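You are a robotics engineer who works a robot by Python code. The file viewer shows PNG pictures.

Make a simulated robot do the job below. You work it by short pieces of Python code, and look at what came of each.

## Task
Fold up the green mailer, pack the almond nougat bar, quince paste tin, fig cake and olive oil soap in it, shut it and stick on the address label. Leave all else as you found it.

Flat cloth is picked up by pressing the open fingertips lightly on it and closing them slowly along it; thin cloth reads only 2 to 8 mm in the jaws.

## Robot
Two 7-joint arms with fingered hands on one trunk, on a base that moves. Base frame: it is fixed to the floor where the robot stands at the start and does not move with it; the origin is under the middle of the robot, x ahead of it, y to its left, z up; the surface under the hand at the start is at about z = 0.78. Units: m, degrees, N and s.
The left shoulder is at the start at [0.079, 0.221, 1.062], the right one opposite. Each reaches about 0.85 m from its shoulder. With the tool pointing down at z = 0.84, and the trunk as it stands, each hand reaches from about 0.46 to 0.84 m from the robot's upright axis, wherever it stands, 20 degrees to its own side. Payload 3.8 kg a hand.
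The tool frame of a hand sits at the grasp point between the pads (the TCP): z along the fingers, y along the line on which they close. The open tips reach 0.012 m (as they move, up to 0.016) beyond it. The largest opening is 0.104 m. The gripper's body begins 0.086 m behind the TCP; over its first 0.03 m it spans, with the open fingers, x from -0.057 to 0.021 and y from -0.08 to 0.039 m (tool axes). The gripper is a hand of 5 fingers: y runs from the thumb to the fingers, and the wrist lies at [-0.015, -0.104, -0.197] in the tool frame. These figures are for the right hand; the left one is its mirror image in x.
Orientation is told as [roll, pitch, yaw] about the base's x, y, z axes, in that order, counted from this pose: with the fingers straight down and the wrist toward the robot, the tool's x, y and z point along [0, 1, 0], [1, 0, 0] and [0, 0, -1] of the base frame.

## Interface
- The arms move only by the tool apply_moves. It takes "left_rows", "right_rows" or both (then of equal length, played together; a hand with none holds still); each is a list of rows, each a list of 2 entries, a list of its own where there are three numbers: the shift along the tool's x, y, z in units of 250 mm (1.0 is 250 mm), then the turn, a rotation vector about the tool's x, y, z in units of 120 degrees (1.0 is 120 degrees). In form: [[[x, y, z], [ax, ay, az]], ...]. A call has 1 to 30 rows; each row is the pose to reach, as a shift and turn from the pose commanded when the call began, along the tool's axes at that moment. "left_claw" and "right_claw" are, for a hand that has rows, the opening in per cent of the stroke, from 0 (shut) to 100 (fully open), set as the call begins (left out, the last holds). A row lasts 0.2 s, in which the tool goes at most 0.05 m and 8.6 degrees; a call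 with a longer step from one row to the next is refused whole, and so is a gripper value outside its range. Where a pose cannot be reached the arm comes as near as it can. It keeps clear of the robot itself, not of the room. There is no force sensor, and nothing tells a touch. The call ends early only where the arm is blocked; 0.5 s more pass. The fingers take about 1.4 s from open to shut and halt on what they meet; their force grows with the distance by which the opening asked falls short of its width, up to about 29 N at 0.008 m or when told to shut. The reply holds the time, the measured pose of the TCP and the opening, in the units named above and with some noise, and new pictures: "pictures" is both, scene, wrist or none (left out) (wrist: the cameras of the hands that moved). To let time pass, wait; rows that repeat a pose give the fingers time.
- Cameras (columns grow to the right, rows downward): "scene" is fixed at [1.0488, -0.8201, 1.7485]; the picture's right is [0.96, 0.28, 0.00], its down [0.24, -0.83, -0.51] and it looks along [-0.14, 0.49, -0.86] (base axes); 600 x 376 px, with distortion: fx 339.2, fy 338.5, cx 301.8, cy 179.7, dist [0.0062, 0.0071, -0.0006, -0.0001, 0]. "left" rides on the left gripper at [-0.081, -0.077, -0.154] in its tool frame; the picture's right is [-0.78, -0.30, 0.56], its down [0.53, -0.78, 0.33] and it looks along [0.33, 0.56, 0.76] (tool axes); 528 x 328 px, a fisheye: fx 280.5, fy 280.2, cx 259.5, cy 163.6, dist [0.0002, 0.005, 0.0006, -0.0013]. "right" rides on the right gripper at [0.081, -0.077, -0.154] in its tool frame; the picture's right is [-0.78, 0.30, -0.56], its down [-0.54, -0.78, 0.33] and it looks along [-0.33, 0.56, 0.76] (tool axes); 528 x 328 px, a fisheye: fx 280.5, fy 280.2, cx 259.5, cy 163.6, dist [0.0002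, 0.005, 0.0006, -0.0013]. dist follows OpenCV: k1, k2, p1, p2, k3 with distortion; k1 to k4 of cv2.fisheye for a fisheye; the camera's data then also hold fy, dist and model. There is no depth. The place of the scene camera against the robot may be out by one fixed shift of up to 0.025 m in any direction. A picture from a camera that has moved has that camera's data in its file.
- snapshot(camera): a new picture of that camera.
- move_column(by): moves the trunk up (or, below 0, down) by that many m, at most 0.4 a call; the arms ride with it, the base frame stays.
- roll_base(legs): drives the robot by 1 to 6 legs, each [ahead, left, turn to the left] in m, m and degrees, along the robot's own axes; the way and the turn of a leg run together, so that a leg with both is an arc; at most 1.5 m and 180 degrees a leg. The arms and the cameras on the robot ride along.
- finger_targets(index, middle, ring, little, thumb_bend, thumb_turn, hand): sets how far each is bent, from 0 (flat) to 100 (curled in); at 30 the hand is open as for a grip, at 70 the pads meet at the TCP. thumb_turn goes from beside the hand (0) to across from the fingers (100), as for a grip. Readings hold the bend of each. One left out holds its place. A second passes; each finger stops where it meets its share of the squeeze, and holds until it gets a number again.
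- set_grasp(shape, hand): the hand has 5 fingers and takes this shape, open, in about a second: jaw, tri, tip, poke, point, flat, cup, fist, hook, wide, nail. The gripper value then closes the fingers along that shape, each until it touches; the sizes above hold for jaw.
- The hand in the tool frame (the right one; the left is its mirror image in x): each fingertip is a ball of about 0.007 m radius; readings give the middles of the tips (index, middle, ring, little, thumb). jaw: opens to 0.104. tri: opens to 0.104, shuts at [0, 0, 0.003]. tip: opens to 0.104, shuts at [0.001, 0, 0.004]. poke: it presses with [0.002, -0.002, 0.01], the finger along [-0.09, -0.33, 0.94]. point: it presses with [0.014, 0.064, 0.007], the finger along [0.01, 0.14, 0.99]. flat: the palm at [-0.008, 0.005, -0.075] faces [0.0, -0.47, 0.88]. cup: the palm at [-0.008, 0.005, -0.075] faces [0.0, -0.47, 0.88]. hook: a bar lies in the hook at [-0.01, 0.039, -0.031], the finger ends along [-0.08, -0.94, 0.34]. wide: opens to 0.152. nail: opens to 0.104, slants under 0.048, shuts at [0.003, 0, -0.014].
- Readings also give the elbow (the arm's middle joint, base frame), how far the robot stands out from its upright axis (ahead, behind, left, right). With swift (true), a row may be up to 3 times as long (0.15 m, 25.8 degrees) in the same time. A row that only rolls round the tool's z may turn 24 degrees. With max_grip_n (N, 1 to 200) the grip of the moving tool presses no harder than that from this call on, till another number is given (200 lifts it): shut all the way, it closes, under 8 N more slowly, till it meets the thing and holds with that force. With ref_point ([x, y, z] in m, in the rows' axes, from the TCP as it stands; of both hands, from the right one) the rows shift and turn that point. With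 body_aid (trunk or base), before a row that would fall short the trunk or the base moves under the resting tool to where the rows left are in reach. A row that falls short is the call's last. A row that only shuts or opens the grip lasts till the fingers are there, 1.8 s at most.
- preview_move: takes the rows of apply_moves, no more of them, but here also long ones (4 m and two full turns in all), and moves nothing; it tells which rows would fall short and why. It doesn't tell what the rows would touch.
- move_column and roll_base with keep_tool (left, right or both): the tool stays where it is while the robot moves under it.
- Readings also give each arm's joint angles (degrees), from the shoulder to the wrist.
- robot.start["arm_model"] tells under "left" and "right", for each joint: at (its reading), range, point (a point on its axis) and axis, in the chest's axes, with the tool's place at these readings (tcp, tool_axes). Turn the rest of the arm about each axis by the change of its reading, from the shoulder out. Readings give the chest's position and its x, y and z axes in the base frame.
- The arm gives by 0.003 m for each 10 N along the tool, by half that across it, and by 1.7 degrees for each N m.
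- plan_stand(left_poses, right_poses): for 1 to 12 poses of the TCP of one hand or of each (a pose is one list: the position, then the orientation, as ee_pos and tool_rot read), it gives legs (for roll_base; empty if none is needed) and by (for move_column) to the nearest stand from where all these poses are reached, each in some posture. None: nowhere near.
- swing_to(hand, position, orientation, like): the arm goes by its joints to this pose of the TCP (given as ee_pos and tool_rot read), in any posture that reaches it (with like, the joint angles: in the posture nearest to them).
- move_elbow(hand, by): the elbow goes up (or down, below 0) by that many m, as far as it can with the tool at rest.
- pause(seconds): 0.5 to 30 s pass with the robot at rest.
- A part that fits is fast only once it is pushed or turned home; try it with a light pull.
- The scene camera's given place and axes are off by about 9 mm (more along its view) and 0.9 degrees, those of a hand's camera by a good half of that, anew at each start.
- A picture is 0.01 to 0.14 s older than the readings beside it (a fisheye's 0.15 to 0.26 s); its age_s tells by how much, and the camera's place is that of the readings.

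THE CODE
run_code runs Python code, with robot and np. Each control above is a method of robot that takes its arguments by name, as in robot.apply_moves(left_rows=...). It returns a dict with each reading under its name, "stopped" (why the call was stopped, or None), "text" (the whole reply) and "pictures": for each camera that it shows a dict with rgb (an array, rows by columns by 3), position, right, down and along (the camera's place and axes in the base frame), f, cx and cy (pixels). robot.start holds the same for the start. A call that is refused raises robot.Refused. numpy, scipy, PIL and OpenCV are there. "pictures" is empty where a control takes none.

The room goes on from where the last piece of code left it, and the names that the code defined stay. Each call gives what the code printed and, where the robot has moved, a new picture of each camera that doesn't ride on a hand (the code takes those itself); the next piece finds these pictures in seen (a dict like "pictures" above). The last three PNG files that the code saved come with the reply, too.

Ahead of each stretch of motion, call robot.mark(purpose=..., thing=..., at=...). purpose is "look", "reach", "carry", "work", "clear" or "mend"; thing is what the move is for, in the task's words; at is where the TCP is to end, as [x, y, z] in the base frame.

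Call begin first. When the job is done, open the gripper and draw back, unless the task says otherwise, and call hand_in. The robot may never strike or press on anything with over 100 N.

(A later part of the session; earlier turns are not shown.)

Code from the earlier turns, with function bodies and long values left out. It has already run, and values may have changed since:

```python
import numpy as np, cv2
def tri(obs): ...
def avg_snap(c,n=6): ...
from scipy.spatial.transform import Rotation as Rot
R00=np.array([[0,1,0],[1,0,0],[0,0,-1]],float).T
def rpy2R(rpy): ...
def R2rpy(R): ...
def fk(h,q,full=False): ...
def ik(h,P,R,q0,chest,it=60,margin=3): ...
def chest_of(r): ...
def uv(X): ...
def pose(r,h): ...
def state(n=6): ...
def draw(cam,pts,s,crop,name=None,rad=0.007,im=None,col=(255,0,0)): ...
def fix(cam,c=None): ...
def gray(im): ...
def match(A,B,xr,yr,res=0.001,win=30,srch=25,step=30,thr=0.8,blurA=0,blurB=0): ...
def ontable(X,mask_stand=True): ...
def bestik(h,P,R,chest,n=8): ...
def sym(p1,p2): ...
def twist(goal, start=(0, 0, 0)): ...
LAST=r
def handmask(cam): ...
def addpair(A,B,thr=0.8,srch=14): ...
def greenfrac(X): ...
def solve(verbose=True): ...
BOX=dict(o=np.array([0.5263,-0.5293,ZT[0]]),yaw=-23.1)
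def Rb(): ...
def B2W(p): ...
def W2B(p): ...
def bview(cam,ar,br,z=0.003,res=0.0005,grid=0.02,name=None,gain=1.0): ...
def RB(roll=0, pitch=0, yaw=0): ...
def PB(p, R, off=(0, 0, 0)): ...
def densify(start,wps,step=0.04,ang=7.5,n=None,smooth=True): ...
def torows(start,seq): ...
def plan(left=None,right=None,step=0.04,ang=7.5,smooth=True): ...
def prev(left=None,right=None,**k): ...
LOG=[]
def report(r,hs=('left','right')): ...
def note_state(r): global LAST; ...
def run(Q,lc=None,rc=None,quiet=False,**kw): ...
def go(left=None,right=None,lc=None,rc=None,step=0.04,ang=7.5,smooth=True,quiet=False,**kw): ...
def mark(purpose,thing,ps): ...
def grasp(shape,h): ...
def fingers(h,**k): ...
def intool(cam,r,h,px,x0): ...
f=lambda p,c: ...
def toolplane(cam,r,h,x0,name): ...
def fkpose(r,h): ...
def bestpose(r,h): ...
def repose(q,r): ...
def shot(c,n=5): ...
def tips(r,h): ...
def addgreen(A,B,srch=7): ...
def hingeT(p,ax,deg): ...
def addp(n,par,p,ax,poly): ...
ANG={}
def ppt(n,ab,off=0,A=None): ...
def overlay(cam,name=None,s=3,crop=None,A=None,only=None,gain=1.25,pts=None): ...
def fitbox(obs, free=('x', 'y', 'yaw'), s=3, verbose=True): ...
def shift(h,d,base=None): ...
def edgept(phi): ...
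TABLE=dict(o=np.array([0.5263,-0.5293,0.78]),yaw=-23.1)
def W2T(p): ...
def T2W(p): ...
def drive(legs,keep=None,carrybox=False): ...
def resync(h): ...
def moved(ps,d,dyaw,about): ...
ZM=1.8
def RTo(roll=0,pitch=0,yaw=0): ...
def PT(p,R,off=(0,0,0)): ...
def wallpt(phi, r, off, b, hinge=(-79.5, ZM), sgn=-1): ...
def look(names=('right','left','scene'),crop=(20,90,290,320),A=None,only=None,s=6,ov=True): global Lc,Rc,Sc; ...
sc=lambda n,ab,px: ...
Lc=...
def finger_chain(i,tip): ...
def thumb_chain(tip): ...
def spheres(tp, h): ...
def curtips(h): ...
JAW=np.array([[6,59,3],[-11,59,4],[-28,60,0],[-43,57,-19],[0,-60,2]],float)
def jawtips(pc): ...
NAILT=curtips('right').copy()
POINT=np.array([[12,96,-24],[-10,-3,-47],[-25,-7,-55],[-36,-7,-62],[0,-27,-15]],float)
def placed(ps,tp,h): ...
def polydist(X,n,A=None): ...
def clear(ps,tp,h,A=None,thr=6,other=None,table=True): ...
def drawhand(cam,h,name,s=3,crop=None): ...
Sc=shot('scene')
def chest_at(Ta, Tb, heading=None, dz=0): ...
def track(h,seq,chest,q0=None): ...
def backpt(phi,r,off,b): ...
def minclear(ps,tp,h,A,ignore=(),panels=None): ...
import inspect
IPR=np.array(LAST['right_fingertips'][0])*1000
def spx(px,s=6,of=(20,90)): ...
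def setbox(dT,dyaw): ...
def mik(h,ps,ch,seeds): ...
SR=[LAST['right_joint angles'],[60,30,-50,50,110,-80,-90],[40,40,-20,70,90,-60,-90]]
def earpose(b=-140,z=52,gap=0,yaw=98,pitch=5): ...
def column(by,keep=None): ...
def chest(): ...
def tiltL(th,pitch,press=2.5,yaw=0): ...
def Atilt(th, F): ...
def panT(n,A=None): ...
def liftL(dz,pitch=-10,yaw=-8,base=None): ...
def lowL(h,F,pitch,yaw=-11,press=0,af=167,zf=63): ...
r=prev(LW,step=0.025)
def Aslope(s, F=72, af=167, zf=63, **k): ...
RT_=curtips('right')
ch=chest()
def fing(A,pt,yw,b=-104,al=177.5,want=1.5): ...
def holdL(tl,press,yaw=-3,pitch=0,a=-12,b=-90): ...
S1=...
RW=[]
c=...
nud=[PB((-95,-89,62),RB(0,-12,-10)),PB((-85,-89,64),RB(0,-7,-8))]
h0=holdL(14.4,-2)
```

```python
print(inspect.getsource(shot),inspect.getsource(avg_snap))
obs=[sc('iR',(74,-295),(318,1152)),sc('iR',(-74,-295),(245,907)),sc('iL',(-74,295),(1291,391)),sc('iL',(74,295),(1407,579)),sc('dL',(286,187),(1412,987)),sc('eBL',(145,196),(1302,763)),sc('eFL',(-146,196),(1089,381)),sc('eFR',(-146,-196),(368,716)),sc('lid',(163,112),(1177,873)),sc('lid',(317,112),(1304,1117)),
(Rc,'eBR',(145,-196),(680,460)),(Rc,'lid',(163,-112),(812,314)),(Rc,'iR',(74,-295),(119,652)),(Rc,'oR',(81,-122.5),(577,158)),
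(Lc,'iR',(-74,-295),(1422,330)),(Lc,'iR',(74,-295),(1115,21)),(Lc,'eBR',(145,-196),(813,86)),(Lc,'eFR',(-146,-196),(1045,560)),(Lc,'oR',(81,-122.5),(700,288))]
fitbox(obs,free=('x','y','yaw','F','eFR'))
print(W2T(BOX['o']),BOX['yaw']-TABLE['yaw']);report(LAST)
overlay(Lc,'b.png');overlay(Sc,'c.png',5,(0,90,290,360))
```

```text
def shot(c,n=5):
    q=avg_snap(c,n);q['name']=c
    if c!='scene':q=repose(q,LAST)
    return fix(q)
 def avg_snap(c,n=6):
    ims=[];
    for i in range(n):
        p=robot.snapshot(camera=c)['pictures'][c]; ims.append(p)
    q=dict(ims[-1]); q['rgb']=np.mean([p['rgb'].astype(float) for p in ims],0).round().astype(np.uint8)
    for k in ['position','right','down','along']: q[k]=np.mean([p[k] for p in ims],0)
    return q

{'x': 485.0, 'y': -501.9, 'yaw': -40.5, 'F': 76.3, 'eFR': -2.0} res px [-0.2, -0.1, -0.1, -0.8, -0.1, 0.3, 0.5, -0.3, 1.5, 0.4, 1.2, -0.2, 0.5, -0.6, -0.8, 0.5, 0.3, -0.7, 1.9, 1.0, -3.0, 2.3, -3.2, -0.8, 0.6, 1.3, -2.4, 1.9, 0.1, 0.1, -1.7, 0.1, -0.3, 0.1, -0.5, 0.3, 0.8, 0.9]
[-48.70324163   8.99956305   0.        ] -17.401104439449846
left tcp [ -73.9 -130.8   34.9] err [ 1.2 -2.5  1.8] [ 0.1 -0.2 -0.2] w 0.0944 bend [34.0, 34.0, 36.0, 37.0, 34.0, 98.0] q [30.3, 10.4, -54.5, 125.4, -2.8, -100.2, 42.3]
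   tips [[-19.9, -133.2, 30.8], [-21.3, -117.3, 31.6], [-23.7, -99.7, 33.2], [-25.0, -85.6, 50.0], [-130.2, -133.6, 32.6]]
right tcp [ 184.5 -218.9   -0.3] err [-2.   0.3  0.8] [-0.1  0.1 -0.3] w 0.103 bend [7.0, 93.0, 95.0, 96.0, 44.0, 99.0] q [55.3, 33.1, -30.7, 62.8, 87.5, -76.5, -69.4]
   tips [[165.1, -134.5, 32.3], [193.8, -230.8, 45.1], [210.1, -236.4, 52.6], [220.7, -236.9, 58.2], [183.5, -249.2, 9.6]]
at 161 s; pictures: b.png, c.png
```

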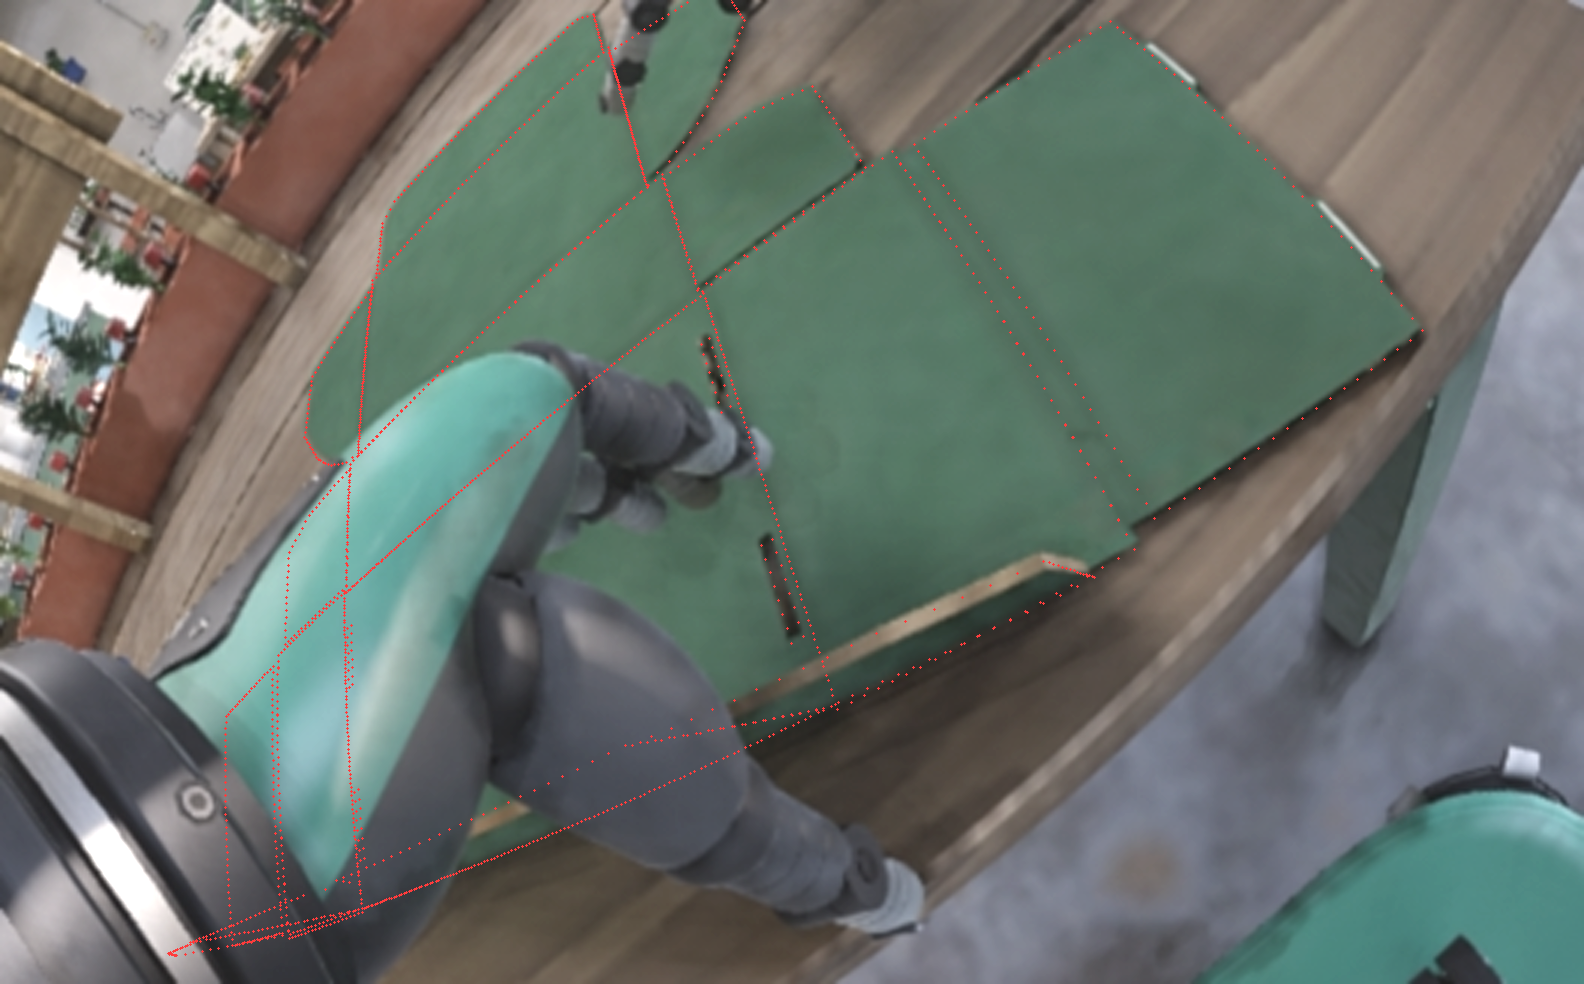

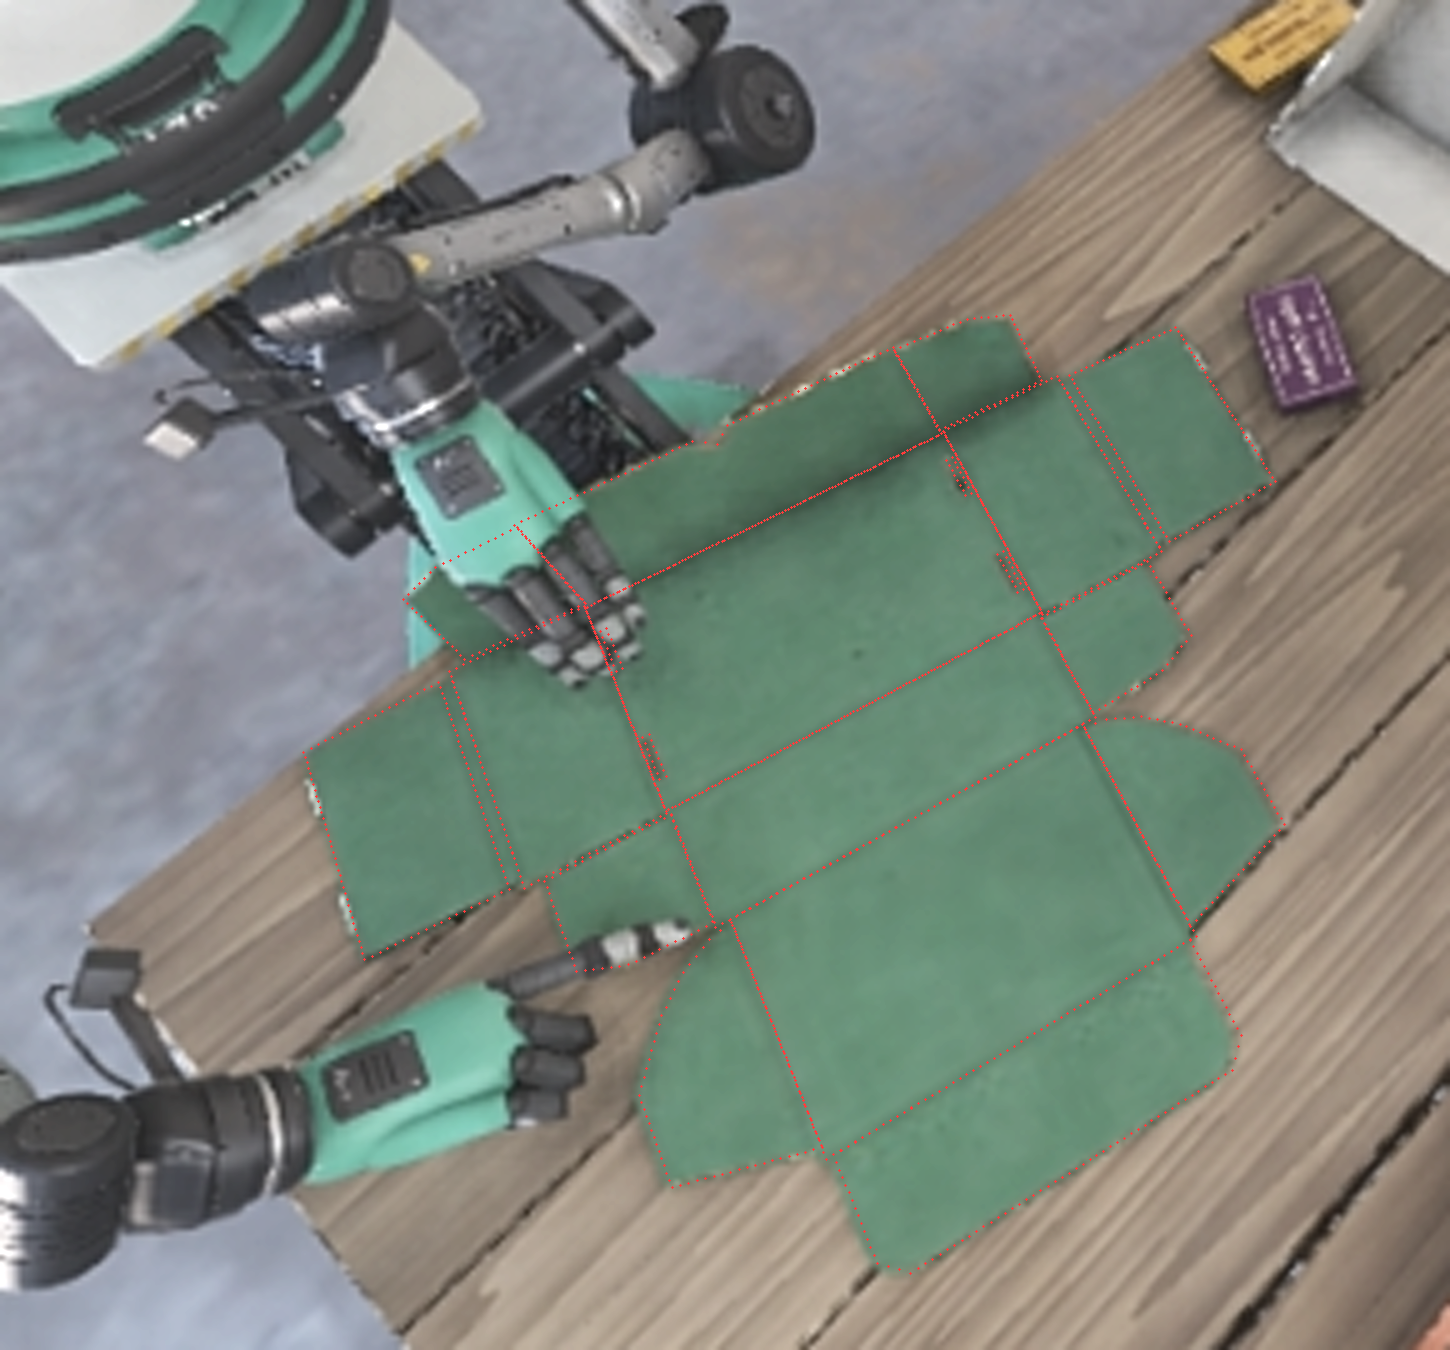

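```python
print(type(LOG),len(LOG))
for r in LOG:
    try: print(r['time_s'],r['left_shape'],np.array(r['left_bend']).astype(int).tolist(),r['left_tool_rot'],r['left_ee_pos'],'|',r['right_shape'],np.array(r['right_bend']).astype(int).tolist())
    except Exception as e: print(type(r),e);break
```

```text
<class 'list'> 53
5.5 jaw [30, 30, 30, 30, 30, 97] [0.0, 0.1, -22.5] [0.6153, -0.3711, 0.9886] | jaw [30, 30, 30, 30, 30, 97]
6.4 jaw [30, 30, 30, 30, 30, 97] [0.1, 0.1, -22.6] [0.6139, -0.3714, 0.9877] | nail [31, 90, 92, 92, 30, 97]
10.4 jaw [46, 46, 46, 47, 45, 99] [0.0, -0.1, -123.2] [0.5788, -0.4873, 0.8212] | nail [64, 93, 95, 96, 44, 100]
11.8 jaw [46, 46, 46, 48, 45, 99] [0.2, -0.1, -108.0] [0.5673, -0.4848, 0.7952] | nail [64, 93, 95, 96, 44, 100]
13.3 jaw [49, 47, 46, 46, 47, 100] [0.3, 0.0, -108.0] [0.5679, -0.4836, 0.7941] | nail [64, 93, 95, 96, 43, 100]
14.8 jaw [48, 47, 46, 47, 49, 100] [0.1, 0.0, -108.1] [0.5685, -0.4837, 0.7949] | nail [64, 93, 95, 96, 44, 100]
16.1 jaw [48, 47, 46, 47, 50, 100] [0.2, 0.0, -108.1] [0.5685, -0.4835, 0.7949] | nail [64, 93, 95, 96, 45, 100]
18.5 jaw [48, 47, 46, 47, 50, 100] [0.2, 0.0, -108.1] [0.5686, -0.4836, 0.7949] | nail [64, 93, 95, 96, 43, 100]
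20.0 jaw [48, 47, 46, 47, 49, 100] [0.2, -0.1, -108.0] [0.5683, -0.4842, 0.7948] | nail [64, 93, 95, 96, 43, 100]
22.1 jaw [49, 47, 46, 47, 49, 99] [0.2, -0.1, -108.1] [0.5685, -0.4856, 0.7933] | nail [64, 93, 95, 96, 43, 100]
23.9 jaw [47, 47, 46, 47, 48, 99] [0.3, -0.1, -110.2] [0.4033, -0.4377, 0.7933] | nail [64, 93, 95, 96, 43, 100]
26.3 jaw [46, 46, 46, 48, 47, 99] [-0.1, 0.3, -52.5] [0.4663, -0.4381, 0.8211] | nail [64, 93, 95, 96, 43, 100]
27.2 flat [3, 2, 6, 7, 34, 9] [-0.1, 0.3, -52.5] [0.4661, -0.4383, 0.8212] | nail [64, 93, 95, 96, 43, 100]
28.3 flat [0, 0, 1, 5, 32, 0] [2.9, 1.7, -52.4] [0.4846, -0.4533, 0.7743] | nail [64, 93, 95, 96, 43, 100]
29.6 fingers [9, 2, 8, 2, 70, 1] [3.1, 1.3, -52.4] [0.4845, -0.4533, 0.7774] | nail [64, 93, 95, 96, 43, 100]
31.9 fingers [8, 1, 8, 1, 72, 4] [3.3, 1.8, -54.7] [0.3256, -0.3864, 0.7746] | nail [64, 93, 95, 96, 43, 100]
34.5 fingers [9, 2, 8, 2, 73, 5] [0.1, 5.0, -23.2] [0.5052, -0.2759, 0.8459] | nail [64, 93, 95, 96, 43, 100]
35.4 nail [31, 90, 91, 92, 32, 91] [0.1, 5.0, -23.2] [0.5052, -0.276, 0.8459] | nail [64, 93, 95, 96, 43, 100]
37.9 nail [31, 93, 95, 96, 34, 97] [0.1, 5.0, -21.7] [0.6595, -0.3269, 0.846] | nail [64, 93, 95, 96, 43, 100]
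42.8 nail [65, 93, 95, 96, 43, 100] [0.1, 9.9, -22.8] [0.695, -0.3388, 0.781] | nail [64, 93, 95, 96, 43, 100]
44.8 nail [65, 93, 95, 96, 43, 100] [0.1, 9.9, -22.8] [0.6339, -0.3134, 0.7798] | nail [65, 93, 95, 96, 43, 100]
46.8 nail [65, 93, 95, 96, 43, 100] [0.0, 9.7, -22.7] [0.5118, -0.2603, 0.7793] | nail [66, 93, 95, 96, 43, 100]
50.6 nail [30, 93, 95, 96, 34, 97] [0.0, -0.8, -102.4] [0.4363, -0.4284, 0.7936] | nail [64, 93, 95, 96, 43, 100]
52.7 nail [30, 93, 95, 96, 34, 100] [0.4, -0.6, -102.6] [0.4378, -0.4289, 0.7988] | nail [64, 93, 95, 96, 42, 100]
54.7 nail [30, 93, 95, 96, 32, 100] [-0.1, -0.8, -102.5] [0.4355, -0.4273, 0.7938] | nail [64, 93, 95, 96, 44, 100]
56.3 nail [30, 93, 95, 96, 30, 97] [-0.2, 0.1, -94.3] [0.4174, -0.4635, 0.8115] | nail [64, 93, 95, 96, 44, 100]
57.2 jaw [33, 32, 36, 39, 30, 97] [-0.2, 0.0, -94.5] [0.4177, -0.4635, 0.811] | nail [64, 93, 95, 96, 44, 100]
58.1 jaw [33, 31, 30, 31, 33, 97] [0.1, -1.1, -94.3] [0.4183, -0.4637, 0.7924] | nail [64, 93, 95, 96, 44, 100]
58.8 jaw [30, 31, 30, 31, 29, 97] [0.5, -1.7, -94.2] [0.4189, -0.4639, 0.7924] | nail [64, 93, 95, 96, 44, 100]
60.9 jaw [30, 28, 30, 31, 36, 97] [0.5, -1.4, -94.1] [0.419, -0.4652, 0.7912] | nail [64, 93, 95, 96, 43, 100]
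71.1 jaw [30, 30, 30, 31, 38, 97] [0.3, -1.4, -94.3] [0.4174, -0.4679, 0.7929] | nail [64, 93, 95, 96, 44, 100]
80.6 jaw [30, 30, 30, 31, 38, 97] [0.4, -1.4, -94.3] [0.4172, -0.468, 0.7929] | nail [64, 93, 95, 96, 42, 100]
84.0 jaw [30, 30, 30, 31, 38, 97] [0.3, -1.4, -94.3] [0.4177, -0.4678, 0.793] | nail [64, 93, 95, 96, 43, 100]
93.7 jaw [30, 30, 30, 31, 38, 97] [0.4, -1.5, -94.6] [0.4176, -0.4679, 0.7927] | nail [63, 93, 95, 96, 43, 100]
97.8 jaw [30, 30, 30, 31, 38, 97] [0.4, -1.5, -94.6] [0.4176, -0.4676, 0.7928] | nail [65, 93, 95, 96, 43, 100]
112.7 jaw [50, 50, 50, 50, 50, 100] [0.1, 0.0, -6.2] [0.2018, -0.4482, 0.8949] | nail [65, 93, 95, 96, 43, 100]
114.9 jaw [50, 50, 50, 50, 50, 100] [0.1, 0.0, -6.2] [0.309, -0.5604, 0.8956] | nail [65, 93, 95, 96, 43, 100]
116.8 jaw [50, 50, 50, 50, 50, 100] [0.1, 0.0, -6.2] [0.3074, -0.5594, 0.8959] | fingers [15, 93, 95, 96, 43, 100]
117.7 jaw [60, 58, 57, 57, 58, 100] [-0.1, -12.0, -6.4] [0.3047, -0.5605, 0.8406] | fingers [1, 93, 95, 96, 43, 99]
119.4 jaw [70, 71, 71, 71, 70, 100] [0.1, -11.8, -6.4] [0.305, -0.5606, 0.8406] | fingers [0, 93, 95, 96, 43, 99]
121.0 jaw [68, 71, 72, 72, 70, 100] [0.1, -12.3, -23.1] [0.3202, -0.5171, 0.8428] | fingers [0, 93, 95, 96, 43, 99]
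122.6 jaw [68, 71, 72, 72, 70, 100] [0.1, -12.3, -23.1] [0.3201, -0.5171, 0.8428] | fingers [0, 93, 95, 96, 43, 99]
124.3 jaw [68, 71, 72, 72, 70, 100] [0.2, -12.3, -23.0] [0.32, -0.5171, 0.8427] | fingers [0, 93, 95, 96, 43, 99]
126.4 jaw [70, 71, 71, 72, 69, 100] [0.2, -11.9, -31.5] [0.3135, -0.5401, 0.8415] | fingers [0, 93, 95, 96, 43, 99]
128.9 jaw [70, 71, 71, 72, 69, 100] [0.2, -12.0, -31.5] [0.3139, -0.5416, 0.8428] | fingers [0, 93, 95, 96, 43, 99]
130.7 jaw [68, 71, 72, 72, 69, 100] [0.3, -25.1, -40.4] [0.2907, -0.5283, 0.8299] | fingers [0, 93, 95, 96, 43, 99]
132.3 jaw [70, 71, 71, 72, 70, 100] [-0.2, -10.4, -33.1] [0.319, -0.5432, 0.8426] | fingers [0, 93, 95, 96, 43, 99]
134.0 jaw [69, 71, 71, 72, 70, 100] [0.0, -10.2, -33.1] [0.3432, -0.5538, 0.9406] | fingers [0, 93, 95, 96, 43, 99]
135.3 jaw [69, 71, 71, 72, 70, 100] [-0.1, -14.1, -46.7] [0.3484, -0.5537, 0.9877] | fingers [0, 93, 95, 96, 43, 99]
136.6 jaw [69, 71, 72, 72, 70, 100] [-0.1, -14.1, -46.7] [0.3482, -0.5536, 0.988] | fingers [0, 93, 95, 96, 44, 99]
138.8 jaw [69, 71, 72, 72, 70, 100] [0.2, -18.2, -48.4] [0.3226, -0.5358, 0.8404] | fingers [0, 93, 95, 96, 44, 99]
140.2 jaw [70, 71, 72, 72, 70, 100] [0.2, -7.0, -42.3] [0.3367, -0.5464, 0.8437] | fingers [10, 93, 95, 96, 44, 99]
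142.0 jaw [34, 34, 36, 37, 34, 98] [0.1, -0.2, -37.4] [0.3439, -0.5534, 0.8134] | fingers [7, 93, 95, 96, 44, 99]
at 161 s; pictures: none, as the robot has not moved
```

```python
for r in LOG:
    if r['time_s'] in (28.3,31.9):print(r['left_bend'],(np.array(r['left_fingertips'])*1000).round(0).tolist())
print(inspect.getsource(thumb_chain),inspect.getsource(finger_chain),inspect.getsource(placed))
def RH(yaw,slope,roll,h='right'):
    E=lambda ax,d:Rot.from_euler(ax,d,degrees=True).as_matrix()
    return Rb()@E('z',yaw)@E('y',slope)@E('x',roll)@E('y',-38)@R00
print(finger_chain(0,POINT[0]))
ch=chest()
for roll in (60,75,90):
  for yw in (82,92):
    print(roll,yw,[mik('right',PB(backpt(phi,95,12,-104),RH(yw,sl,roll),IPR),ch,SR+[[50,30,-30,60,100,-80,20],[50,30,-30,60,100,-80,-150]]) for phi,sl in ((38,14),(90,8),(128,12))])
```

```text
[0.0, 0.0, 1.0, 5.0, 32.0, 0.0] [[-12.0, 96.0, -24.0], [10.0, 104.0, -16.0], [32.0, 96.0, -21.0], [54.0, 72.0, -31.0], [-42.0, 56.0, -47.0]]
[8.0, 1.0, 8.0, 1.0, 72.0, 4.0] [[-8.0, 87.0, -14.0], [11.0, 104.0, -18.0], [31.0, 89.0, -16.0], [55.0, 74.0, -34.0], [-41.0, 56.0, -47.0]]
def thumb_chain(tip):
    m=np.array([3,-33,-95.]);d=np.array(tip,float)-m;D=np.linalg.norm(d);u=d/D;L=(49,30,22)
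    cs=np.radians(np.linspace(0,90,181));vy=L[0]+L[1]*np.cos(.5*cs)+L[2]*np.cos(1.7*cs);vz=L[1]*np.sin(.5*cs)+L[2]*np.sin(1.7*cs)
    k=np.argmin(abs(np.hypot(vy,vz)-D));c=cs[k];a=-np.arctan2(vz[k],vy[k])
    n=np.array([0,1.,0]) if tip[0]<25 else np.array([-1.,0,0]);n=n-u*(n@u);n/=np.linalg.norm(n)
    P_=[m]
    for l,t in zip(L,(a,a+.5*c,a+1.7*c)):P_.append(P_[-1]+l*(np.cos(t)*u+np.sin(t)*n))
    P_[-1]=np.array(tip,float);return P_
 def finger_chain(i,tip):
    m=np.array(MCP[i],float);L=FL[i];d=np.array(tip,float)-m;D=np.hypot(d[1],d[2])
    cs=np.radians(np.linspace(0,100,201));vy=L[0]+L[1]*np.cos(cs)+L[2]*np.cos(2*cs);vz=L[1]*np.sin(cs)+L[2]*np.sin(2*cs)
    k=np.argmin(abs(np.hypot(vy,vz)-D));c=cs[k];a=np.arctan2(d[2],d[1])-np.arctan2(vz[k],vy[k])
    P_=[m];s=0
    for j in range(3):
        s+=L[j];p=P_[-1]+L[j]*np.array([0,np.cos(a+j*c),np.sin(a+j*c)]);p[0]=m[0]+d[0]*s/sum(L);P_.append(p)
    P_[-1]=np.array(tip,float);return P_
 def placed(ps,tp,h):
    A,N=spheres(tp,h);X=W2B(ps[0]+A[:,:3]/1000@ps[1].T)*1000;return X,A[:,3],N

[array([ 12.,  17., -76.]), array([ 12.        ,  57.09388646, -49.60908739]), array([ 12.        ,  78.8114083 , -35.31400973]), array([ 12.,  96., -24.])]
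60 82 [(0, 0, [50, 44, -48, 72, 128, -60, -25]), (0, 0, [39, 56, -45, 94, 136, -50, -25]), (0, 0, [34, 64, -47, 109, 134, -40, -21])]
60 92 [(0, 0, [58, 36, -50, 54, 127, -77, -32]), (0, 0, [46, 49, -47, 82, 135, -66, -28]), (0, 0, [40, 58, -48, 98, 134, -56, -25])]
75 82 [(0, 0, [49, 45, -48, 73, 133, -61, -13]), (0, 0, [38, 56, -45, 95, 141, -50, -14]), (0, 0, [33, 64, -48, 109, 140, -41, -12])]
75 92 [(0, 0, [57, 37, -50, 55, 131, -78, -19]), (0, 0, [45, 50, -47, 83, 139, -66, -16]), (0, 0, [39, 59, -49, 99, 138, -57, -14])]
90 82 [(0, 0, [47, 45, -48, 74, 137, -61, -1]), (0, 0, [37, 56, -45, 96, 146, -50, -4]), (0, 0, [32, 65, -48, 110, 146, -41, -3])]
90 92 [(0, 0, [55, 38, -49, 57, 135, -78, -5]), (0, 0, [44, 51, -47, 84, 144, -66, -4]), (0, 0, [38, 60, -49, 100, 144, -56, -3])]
at 161 s; pictures: none, as the robot has not moved
```

```python
def RH(yaw,slope,roll,h='right'):
    E=lambda ax,d:Rot.from_euler(ax,d,degrees=True).as_matrix()
    return Rb()@E('z',yaw)@E('y',slope)@E('x',roll)@E('y',-33.4)@R00
RT_=POINT.astype(float).copy();RT_[4]=(1.5,-28.1,-15.3);RT_[1:4]=NAILT[1:4]
PANS=['B','lid','dR','eBR','oR','sR','iR','base']
def cl2(ps,A,tp=RT_,h='right',pans=PANS):
    X,r,N=placed(ps,tp,h);isI=np.isin(N,['i1','i2','i3']);mi=99;mo=(99,'')
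    for n in pans:
        d=polydist(X,n,A)-r;mi=min(mi,d[isI].min());k=np.where(isI,99,d).argmin()
        if d[k]<mo[0]:mo=(round(d[k]),N[k]+'-'+n)
    Tq=W2T(B2W(X/1000));on=(Tq[:,0]>-209-r)&(Tq[:,1]>-388-r);d=np.where(on,X[:,2]-r,99);k=d.argmin()
    return round(mi,1),mo,(round(d[k]),N[k])
def Apiv(s,al,zf):
    return dict(ANG,tilt=0,rx=0,ry=s,tz=zf+al*np.sin(np.radians(s))-1.8,B=0,lid=0)
import itertools
for al,rho,yw,sl in itertools.product((190,205),(65,80),(92,102),(10,16)):
    R=RH(yw,sl,rho);ps=PB((al,-100,60),R,IPR);X,r,N=placed(ps,RT_,'right');zt=60-(X[:,2]-r).min()+4
    out=[]
    for s in (21,10,0,-15):
        zf=zt+8
        while True:
            A=Apiv(s,al,zf);ps=PB((al*np.cos(np.radians(s)),-100,zt),R,IPR);c=cl2(ps,A)
            if c[0]>=0 or zf>zt+45:break
            zf+=2
        out.append((round(zf),c[1]))
    print(al,rho,yw,sl,'tip z',round(zt),out)
```

```text
190 65 92 10 tip z 62 [(88, (14, 'palm-dR')), (86, (15, 'palm-dR')), (86, (16, 'palm-dR')), (84, (17, 'palm-dR'))]
190 65 92 16 tip z 52 [(84, (13, 'palm-dR')), (84, (13, 'palm-dR')), (82, (14, 'palm-dR')), (82, (14, 'palm-dR'))]
190 65 102 10 tip z 62 [(96, (2, 'palm-dR')), (92, (4, 'palm-dR')), (88, (6, 'palm-dR')), (84, (8, 'palm-dR'))]
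190 65 102 16 tip z 52 [(94, (1, 'palm-dR')), (90, (2, 'palm-dR')), (86, (3, 'palm-dR')), (82, (5, 'palm-dR'))]
190 80 92 10 tip z 58 [(84, (15, 'palm-dR')), (82, (16, 'palm-dR')), (82, (17, 'palm-dR')), (80, (3, 't3-eBR'))]
190 80 92 16 tip z 48 [(80, (13, 'palm-dR')), (80, (14, 'palm-dR')), (78, (14, 'palm-dR')), (78, (1, 't3-eBR'))]
190 80 102 10 tip z 58 [(92, (3, 'palm-dR')), (88, (6, 'palm-dR')), (84, (7, 'palm-dR')), (80, (9, 'palm-dR'))]
190 80 102 16 tip z 48 [(90, (2, 'palm-dR')), (86, (3, 'palm-dR')), (82, (4, 'palm-dR')), (78, (6, 'palm-dR'))]
205 65 92 10 tip z 62 [(90, (7, 'palm-dR')), (88, (8, 'palm-dR')), (88, (9, 'palm-dR')), (88, (11, 'palm-dR'))]
205 65 92 16 tip z 52 [(88, (5, 'palm-dR')), (88, (6, 'palm-dR')), (86, (6, 'palm-dR')), (86, (8, 'palm-dR'))]
205 65 102 10 tip z 62 [(100, (2, 'palm-dR')), (94, (1, 'palm-dR')), (90, (2, 'palm-dR')), (86, (4, 'palm-dR'))]
205 65 102 16 tip z 52 [(98, (-1, 'palm-dR')), (94, (0, 'palm-dR')), (90, (0, 'palm-dR')), (86, (2, 'palm-dR'))]
205 80 92 10 tip z 58 [(86, (8, 'palm-dR')), (84, (9, 'palm-dR')), (84, (10, 'palm-dR')), (84, (6, 't3-eBR'))]
205 80 92 16 tip z 48 [(84, (5, 'palm-dR')), (84, (7, 'palm-dR')), (82, (7, 'palm-dR')), (82, (4, 't3-eBR'))]
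205 80 102 10 tip z 58 [(96, (3, 'palm-dR')), (90, (2, 'palm-dR')), (86, (2, 'palm-dR')), (82, (4, 'palm-dR'))]
205 80 102 16 tip z 48 [(94, (-1, 'palm-dR')), (90, (0, 'palm-dR')), (86, (1, 'palm-dR')), (82, (2, 'palm-dR'))]
at 161 s; pictures: none, as the robot has not moved
```

```python
for al,rho,yw,sl in itertools.product((173,180),(55,68),(88,95),(16,22)):
    R=RH(yw,sl,rho);ps=PB((al,-100,60),R,IPR);X,r,N=placed(ps,RT_,'right');zt=60-(X[:,2]-r).min()+4
    out=[]
    for s in (19,0,-15):
        zf=zt+8
        while True:
            A=Apiv(s,al,zf);ps=PB((al*np.cos(np.radians(s))-(zf-zt)*np.tan(np.radians(s))*0.5,-102,zt),R,IPR);c=cl2(ps,A)
            if c[0]>=0 or zf>zt+45:break
            zf+=2
        out.append((round(zf),c[1]))
    print(al,rho,yw,sl,'tip z',round(zt),c[2],out)
print(finger_chain(0,POINT[0]),(RH(90,16,60)@np.array([0,.835,.55]))@Rb())
```

```text
173 55 88 16 tip z 52 (4, np.str_('l1')) [(76, (7, 'palm-eBR')), (74, (11, 'palm-eBR')), (76, (15, 'palm-eBR'))]
173 55 88 22 tip z 42 (4, np.str_('l1')) [(76, (4, 'palm-eBR')), (70, (11, 'palm-eBR')), (70, (15, 'm3-eBR'))]
173 55 95 16 tip z 52 (4, np.str_('l1')) [(76, (16, 'm1-dR')), (78, (19, 'm1-dR')), (76, (19, 'palm-dR'))]
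173 55 95 22 tip z 42 (4, np.str_('l1')) [(72, (14, 'palm-eBR')), (74, (17, 'm1-dR')), (72, (15, 'palm-dR'))]
173 68 88 16 tip z 51 (4, np.str_('l1')) [(75, (6, 'palm-eBR')), (73, (11, 'palm-eBR')), (75, (8, 't3-eBR'))]
173 68 88 22 tip z 41 (4, np.str_('l1')) [(75, (3, 'palm-eBR')), (69, (10, 'palm-eBR')), (69, (3, 't3-eBR'))]
173 68 95 16 tip z 51 (4, np.str_('l1')) [(75, (17, 'palm-eBR')), (77, (21, 'palm-dR')), (75, (16, 't3-eBR'))]
173 68 95 22 tip z 41 (4, np.str_('l1')) [(71, (14, 'palm-eBR')), (73, (19, 'palm-dR')), (71, (13, 't3-eBR'))]
180 55 88 16 tip z 52 (4, np.str_('l1')) [(76, (13, 'palm-eBR')), (78, (18, 'palm-eBR')), (78, (21, 'palm-eBR'))]
180 55 88 22 tip z 42 (4, np.str_('l1')) [(70, (10, 'palm-eBR')), (74, (17, 'palm-eBR')), (74, (18, 'palm-dR'))]
180 55 95 16 tip z 52 (4, np.str_('l1')) [(80, (14, 'm1-dR')), (80, (17, 'palm-dR')), (78, (15, 'palm-dR'))]
180 55 95 22 tip z 42 (4, np.str_('l1')) [(76, (12, 'm1-dR')), (76, (14, 'palm-dR')), (76, (11, 'palm-dR'))]
180 68 88 16 tip z 51 (4, np.str_('l1')) [(75, (13, 'palm-eBR')), (77, (17, 'palm-eBR')), (77, (10, 't3-eBR'))]
180 68 88 22 tip z 41 (4, np.str_('l1')) [(69, (9, 'palm-eBR')), (73, (16, 'palm-eBR')), (73, (6, 't3-eBR'))]
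180 68 95 16 tip z 51 (4, np.str_('l1')) [(79, (18, 'm1-dR')), (79, (17, 'palm-dR')), (77, (16, 'palm-dR'))]
180 68 95 22 tip z 41 (4, np.str_('l1')) [(75, (17, 'm1-dR')), (75, (15, 'palm-dR')), (75, (12, 'palm-dR'))]
[array([ 12.,  17., -76.]), array([ 12.        ,  57.09388646, -49.60908739]), array([ 12.        ,  78.8114083 , -35.31400973]), array([ 12.,  96., -24.])] [ 0.0004201   0.96119626 -0.27536627]
at 161 s; pictures: none, as the robot has not moved
```

```python
resync('left');resync('right');ch=chest()
bP=-80
def arcL(ph,pitch,press=0,yaw=-4,r=60):return PB(wallpt(ph,r-press,0,bP),RB(0,pitch,yaw),(0,0,3))
pin=arcL(76,-10)
Rwait=PB((176,-222,52),RH(90,20,60),IPR)
rw=[shift('right',(0,-25,22)),Rwait]
Q=plan([pin],rw,step=0.02)
print([cl2(p,ANG)[2] for p in Q['right']]);print([clear(p,jawtips(70),'left',thr=3) for p in Q['left']])
arc=[arcL(85,-6,3),arcL(100,2,4.5),arcL(115,9,4.5),arcL(128,15,4.5)]
print(track('left',[pin]+arc,ch));print(clear(arc[-1],jawtips(0),'left',dict(ANG,F=128)))
prev([pin]+arc,[rw[0]]+[Rwait]*4)
```

```text
[(17, np.str_('t2')), (24, np.str_('t2')), (26, np.str_('t2')), (28, np.str_('t2')), (30, np.str_('t2')), (32, np.str_('t3')), (29, np.str_('l1')), (23, np.str_('l1')), (17, np.str_('l1')), (10, np.str_('l1'))]
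[{}, {}, {}, {}, {}, {}, {}, {}, {}, {}]
[(0, 0, [25, 26, -49, 141, 2, -90, 38]), (0, 0, [28, 23, -47, 137, 6, -94, 36]), (0, 0, [34, 17, -45, 129, 13, -101, 33]), (0, 0, [38, 13, -44, 121, 18, -105, 32]), (0, 0, [41, 10, -43, 114, 21, -108, 30])]
{'r3-F': 0, 'i3-F': -1, 't3-F': -1, 'm3-F': 0, 'l3-F': -2}
9 rows: every row is in reach
left fingertips at the last pose, as now bent (base frame): [[0.434, -0.575, 0.809], [0.447, -0.564, 0.807], [0.461, -0.554, 0.811], [0.473, -0.544, 0.83], [0.358, -0.492, 0.841]]
right fingertips at the last pose, as now bent (base frame): [[0.475, -0.786, 0.83], [0.393, -0.851, 0.828], [0.395, -0.868, 0.82], [0.399, -0.878, 0.814], [0.359, -0.83, 0.818]]
at 163 s; pictures: scene
```

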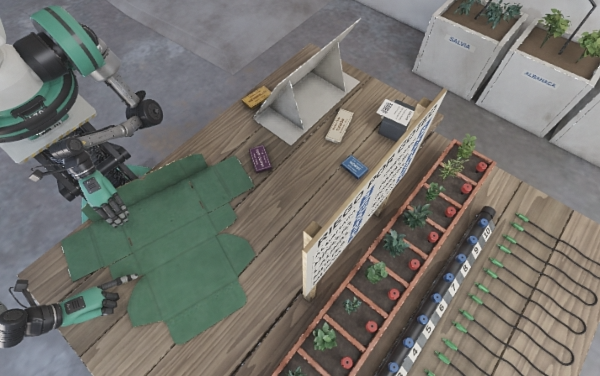

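```python
Rwait=PB((182,-240,52),RH(90,20,60),IPR)
mark('mend','green mailer (front wall)',pin)
go([pin],[rw[0],Rwait],lc=30,step=0.02)
go([pin],lc=0)
mark('work','green mailer (front wall)',arc[-1])
go(arc,step=0.009,ang=4)
Sc=shot('scene',1);overlay(Sc,'c.png',5,(0,90,290,360),A=dict(ANG,F=128))
Lc=shot('left',1);overlay(Lc,'b.png',A=dict(ANG,F=128))
```

```text
MSG ["left joints allow a turn about the tool's z of: [250.0, -60.0]", "right joints allow a turn about the tool's z of: [130.0, -10.0]"]
left tcp [-94.  -79.5  61.6] err [ 0.5  0.5 -1.4] [0.1 0.3 0. ] w 0.032 bend [58.0, 58.0, 58.0, 58.0, 58.0, 100.0] q [24.7, 25.6, -48.3, 140.3, 1.8, -89.6, 37.0]
   tips [[-70.9, -88.1, 61.3], [-69.7, -69.7, 61.9], [-69.8, -52.7, 65.1], [-67.8, -38.4, 77.9], [-116.2, -78.1, 54.9]]
right tcp [ 127.7 -320.    31.9] err [ 3.  -1.   0.6] [ 0.1  0.2 -0.1] w 0.1098 bend [0.0, 93.0, 95.0, 96.0, 44.0, 99.0] q [58.4, 36.0, -23.8, 39.7, 101.0, -101.5, -34.1]
   tips [[184.8, -241.1, 52.4], [164.5, -343.9, 51.0], [176.6, -355.8, 42.8], [186.0, -360.8, 37.4], [124.8, -349.9, 41.8]]
MSG ["left joints allow a turn about the tool's z of: [250.0, -60.0]"]
left tcp [-94.  -80.1  61.8] err [ 0.5 -0.2 -1.2] [ 0.2  0.2 -0.4] w 0.0001 bend [71.0, 71.0, 72.0, 72.0, 68.0, 100.0] q [24.8, 25.6, -48.4, 140.3, 1.8, -89.6, 36.9]
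   tips [[-87.9, -87.0, 59.3], [-90.6, -67.2, 58.9], [-91.8, -53.4, 61.6], [-90.6, -38.4, 75.0], [-101.6, -81.0, 57.8]]
MSG ["left joints allow a turn about the tool's z of: [200.0, -20.0]"]
left tcp [-43.7 -77.6  53. ] err [0.8 2.5 4.6] [-0.1  0.1 -0.2] w 0.0001 bend [71.0, 71.0, 71.0, 71.0, 68.0, 100.0] q [44.0, 11.3, -44.1, 113.4, 24.1, -107.8, 32.2]
   tips [[-39.3, -83.4, 49.1], [-40.0, -64.3, 48.4], [-40.6, -48.8, 52.6], [-34.9, -34.8, 63.3], [-50.2, -76.8, 53.7]]
at 170 s; pictures: scene, c.png, b.png
```

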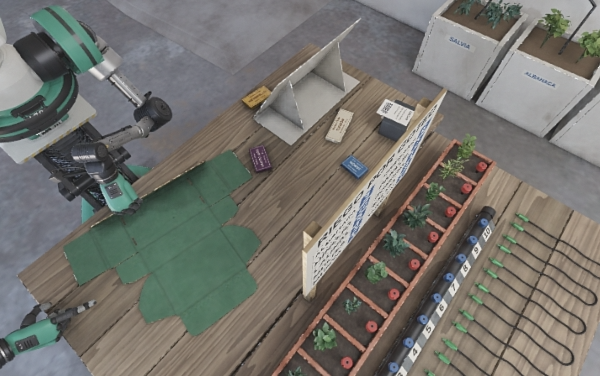

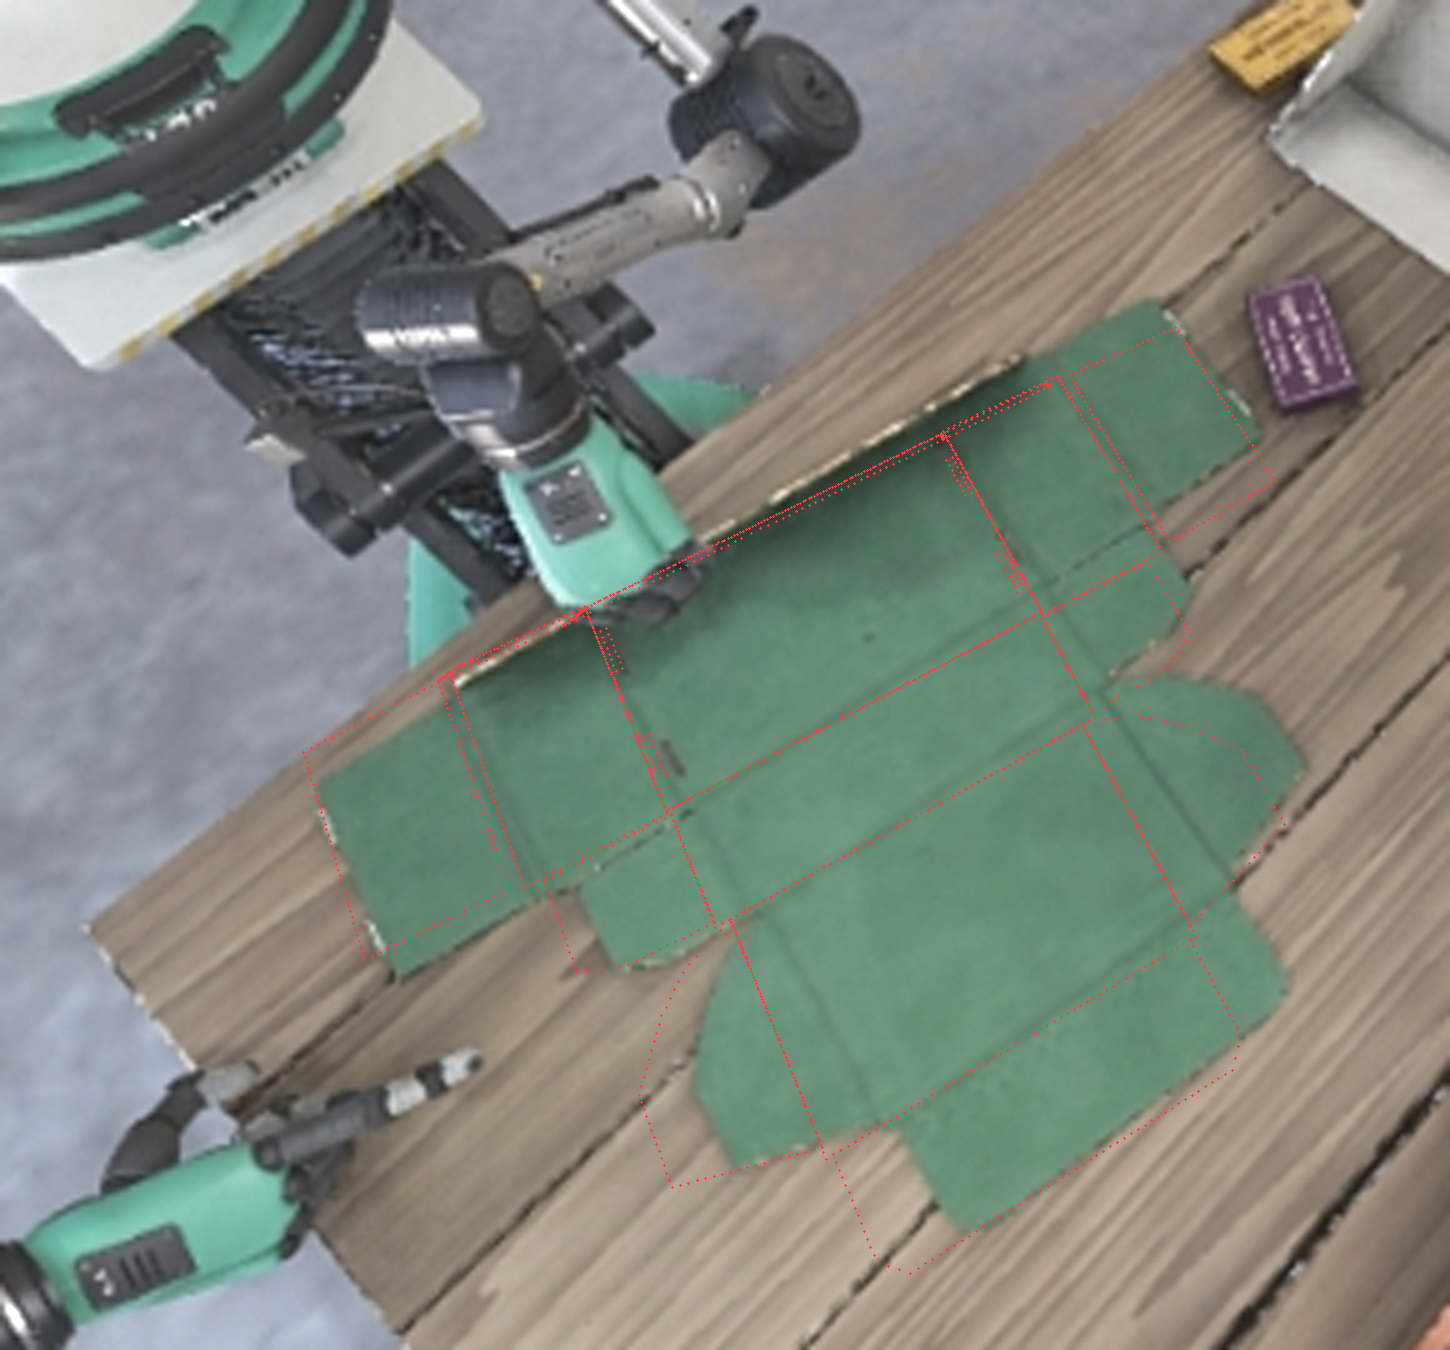

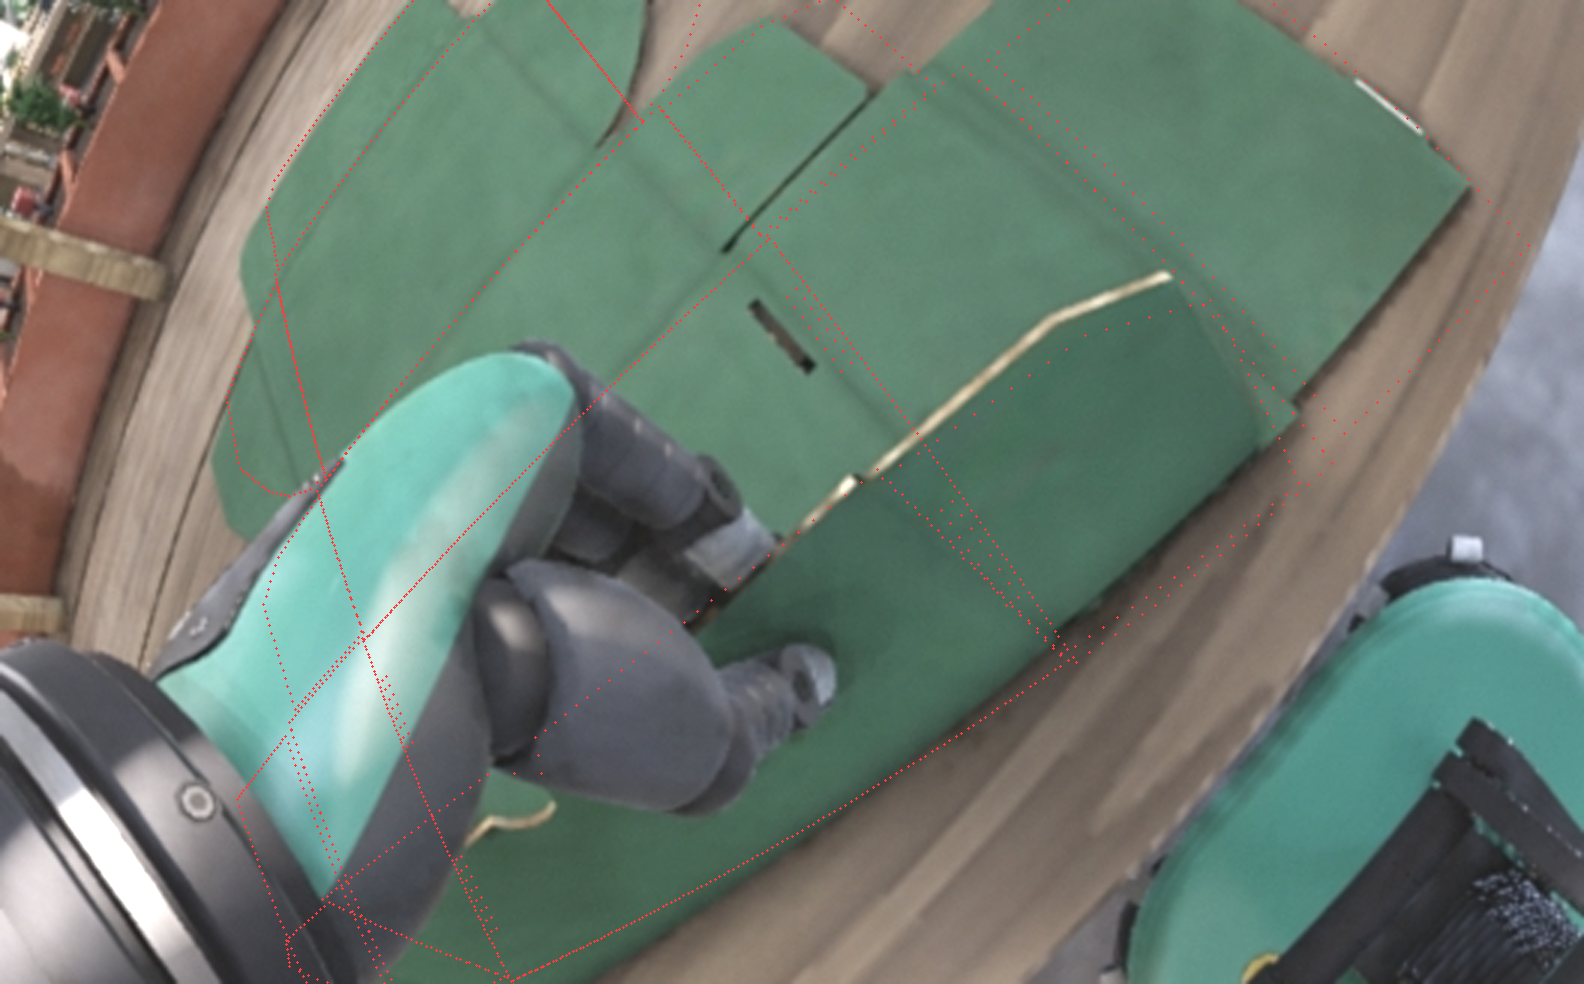

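```python
def sc5(n,ab,px):return (Sc,n,ab,px,5,(0,90))
obs=[sc5('iR',(74,-295),(399,981)),sc5('iR',(-74,-295),(311,781)),sc5('iL',(-74,295),(1154,296)),sc5('iL',(74,295),(1265,434)),sc5('dL',(286,187),(1307,764)),sc5('dR',(286,-187),(737,1169)),sc5('eFL',(-146,196),(1022,358)),sc5('eFR',(-146,-196),(452,686)),
(Lc,'iR',(-74,-295),(1471,186)),(Lc,'eBR',(145,-196),(775,17)),(Lc,'eFR',(-146,-196),(1168,274)),(Lc,'oR',(81,-122.5),(724,251)),(Lc,'oR',(-81,-207),(1298,412)),(Lc,'eFR',(-160.5,-120.5),(866,478))]
ANG['F']=127
fitbox(obs,free=('x','y','yaw','F','eFR'))
print(W2T(BOX['o']),BOX['yaw']-TABLE['yaw']);report(LAST)
pw=tips(LAST,'left');pm=W2B((pw[0]+pw[1]+2*pw[4])/4)*1000;print(pm,np.hypot(pm[0]+79.5,pm[2]-ZM))
```

```text
{'x': 485.0, 'y': -494.1, 'yaw': -35.1, 'F': 123.8, 'eFR': -1.9} res px [0.1, -0.4, 0.4, 0.2, -0.4, 0.2, 0.4, 0.7, 0.9, 0.2, 0.5, 0.2, 2.2, -1.0, -1.6, 0.6, 0.3, -0.6, -1.2, -0.4, 0.6, -1.6, 1.1, 0.3, 0.6, 1.5, -2.0, 0.5]
[-51.81547946  16.14188588   0.        ] -12.025905753435822
left tcp [-46.3 -79.5  53. ] err [1.1 2.4 4.6] [-0.1  0.1 -0.2] w 0.0001 bend [71.0, 71.0, 71.0, 71.0, 68.0, 100.0] q [44.0, 11.3, -44.1, 113.4, 24.1, -107.8, 32.2]
   tips [[-42.4, -85.7, 49.1], [-41.3, -66.6, 48.4], [-40.5, -51.1, 52.6], [-33.5, -37.7, 63.3], [-52.6, -78.1, 53.7]]
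right tcp [ 101.  -336.8   31.7] err [ 2.2 -1.1  0.4] [ 0. -0. -0.] w 0.1098 bend [0.0, 93.0, 95.0, 96.0, 44.0, 99.0] q [58.5, 35.9, -23.9, 39.4, 100.9, -101.6, -34.5]
   tips [[165.1, -263.0, 52.6], [135.5, -363.6, 51.2], [146.5, -376.5, 43.1], [155.5, -382.3, 37.7], [95.4, -365.9, 41.9]]
[-47.23928373 -77.10868953  51.21216272] 59.01114843309572
at 170 s; pictures: none, as the robot has not moved
```

```python
bP=-80
back=[arcL(112,8,3.5,-8),arcL(98,0,2,-8),arcL(87,-6,0,-8)]
up=[PB((-80,-82,85),RB(0,-7,-9)),PB((-64,-92,150),RB(0,-8,-11)),PB((-38,-104,228),RB(0,-10,-13))]
print(track('left',back+up,ch));prev(back+up,step=0.03)
o_save=BOX['o'].copy();BOX['o']=B2W(np.array([0.02,-0.022,0]))
print([mik('right',PB((168,b,43),RH(yw,21,60),IPR),ch,SR) for b in (-190,-102) for yw in (84,90)]);BOX['o']=o_save
```

```text
[(0, 0, [40, 15, -46, 122, 19, -104, 35]), (0, 0, [36, 20, -48, 130, 13, -99, 38]), (0, 0, [32, 24, -50, 136, 7, -94, 40]), (0, 0, [34, 22, -49, 137, 9, -97, 39]), (0, 0, [44, 15, -45, 135, 15, -105, 36]), (0, 0, [56, 6, -40, 129, 21, -112, 33])]
9 rows: every row is in reach
left fingertips at the last pose, as now bent (base frame): [[0.395, -0.565, 1.004], [0.407, -0.551, 1.003], [0.418, -0.539, 1.005], [0.428, -0.529, 1.019], [0.391, -0.552, 1.004]]
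[(0, 0, [69, 35, -52, 33, 120, -92, -36]), (13, 0, [72, 30, -45, 25, 109, -100, -41]), (0, 0, [69, 29, -53, 39, 119, -83, -29]), (4, 1, [77, 19, -52, 16, 113, -94, -41])]
at 170 s; pictures: scene
```

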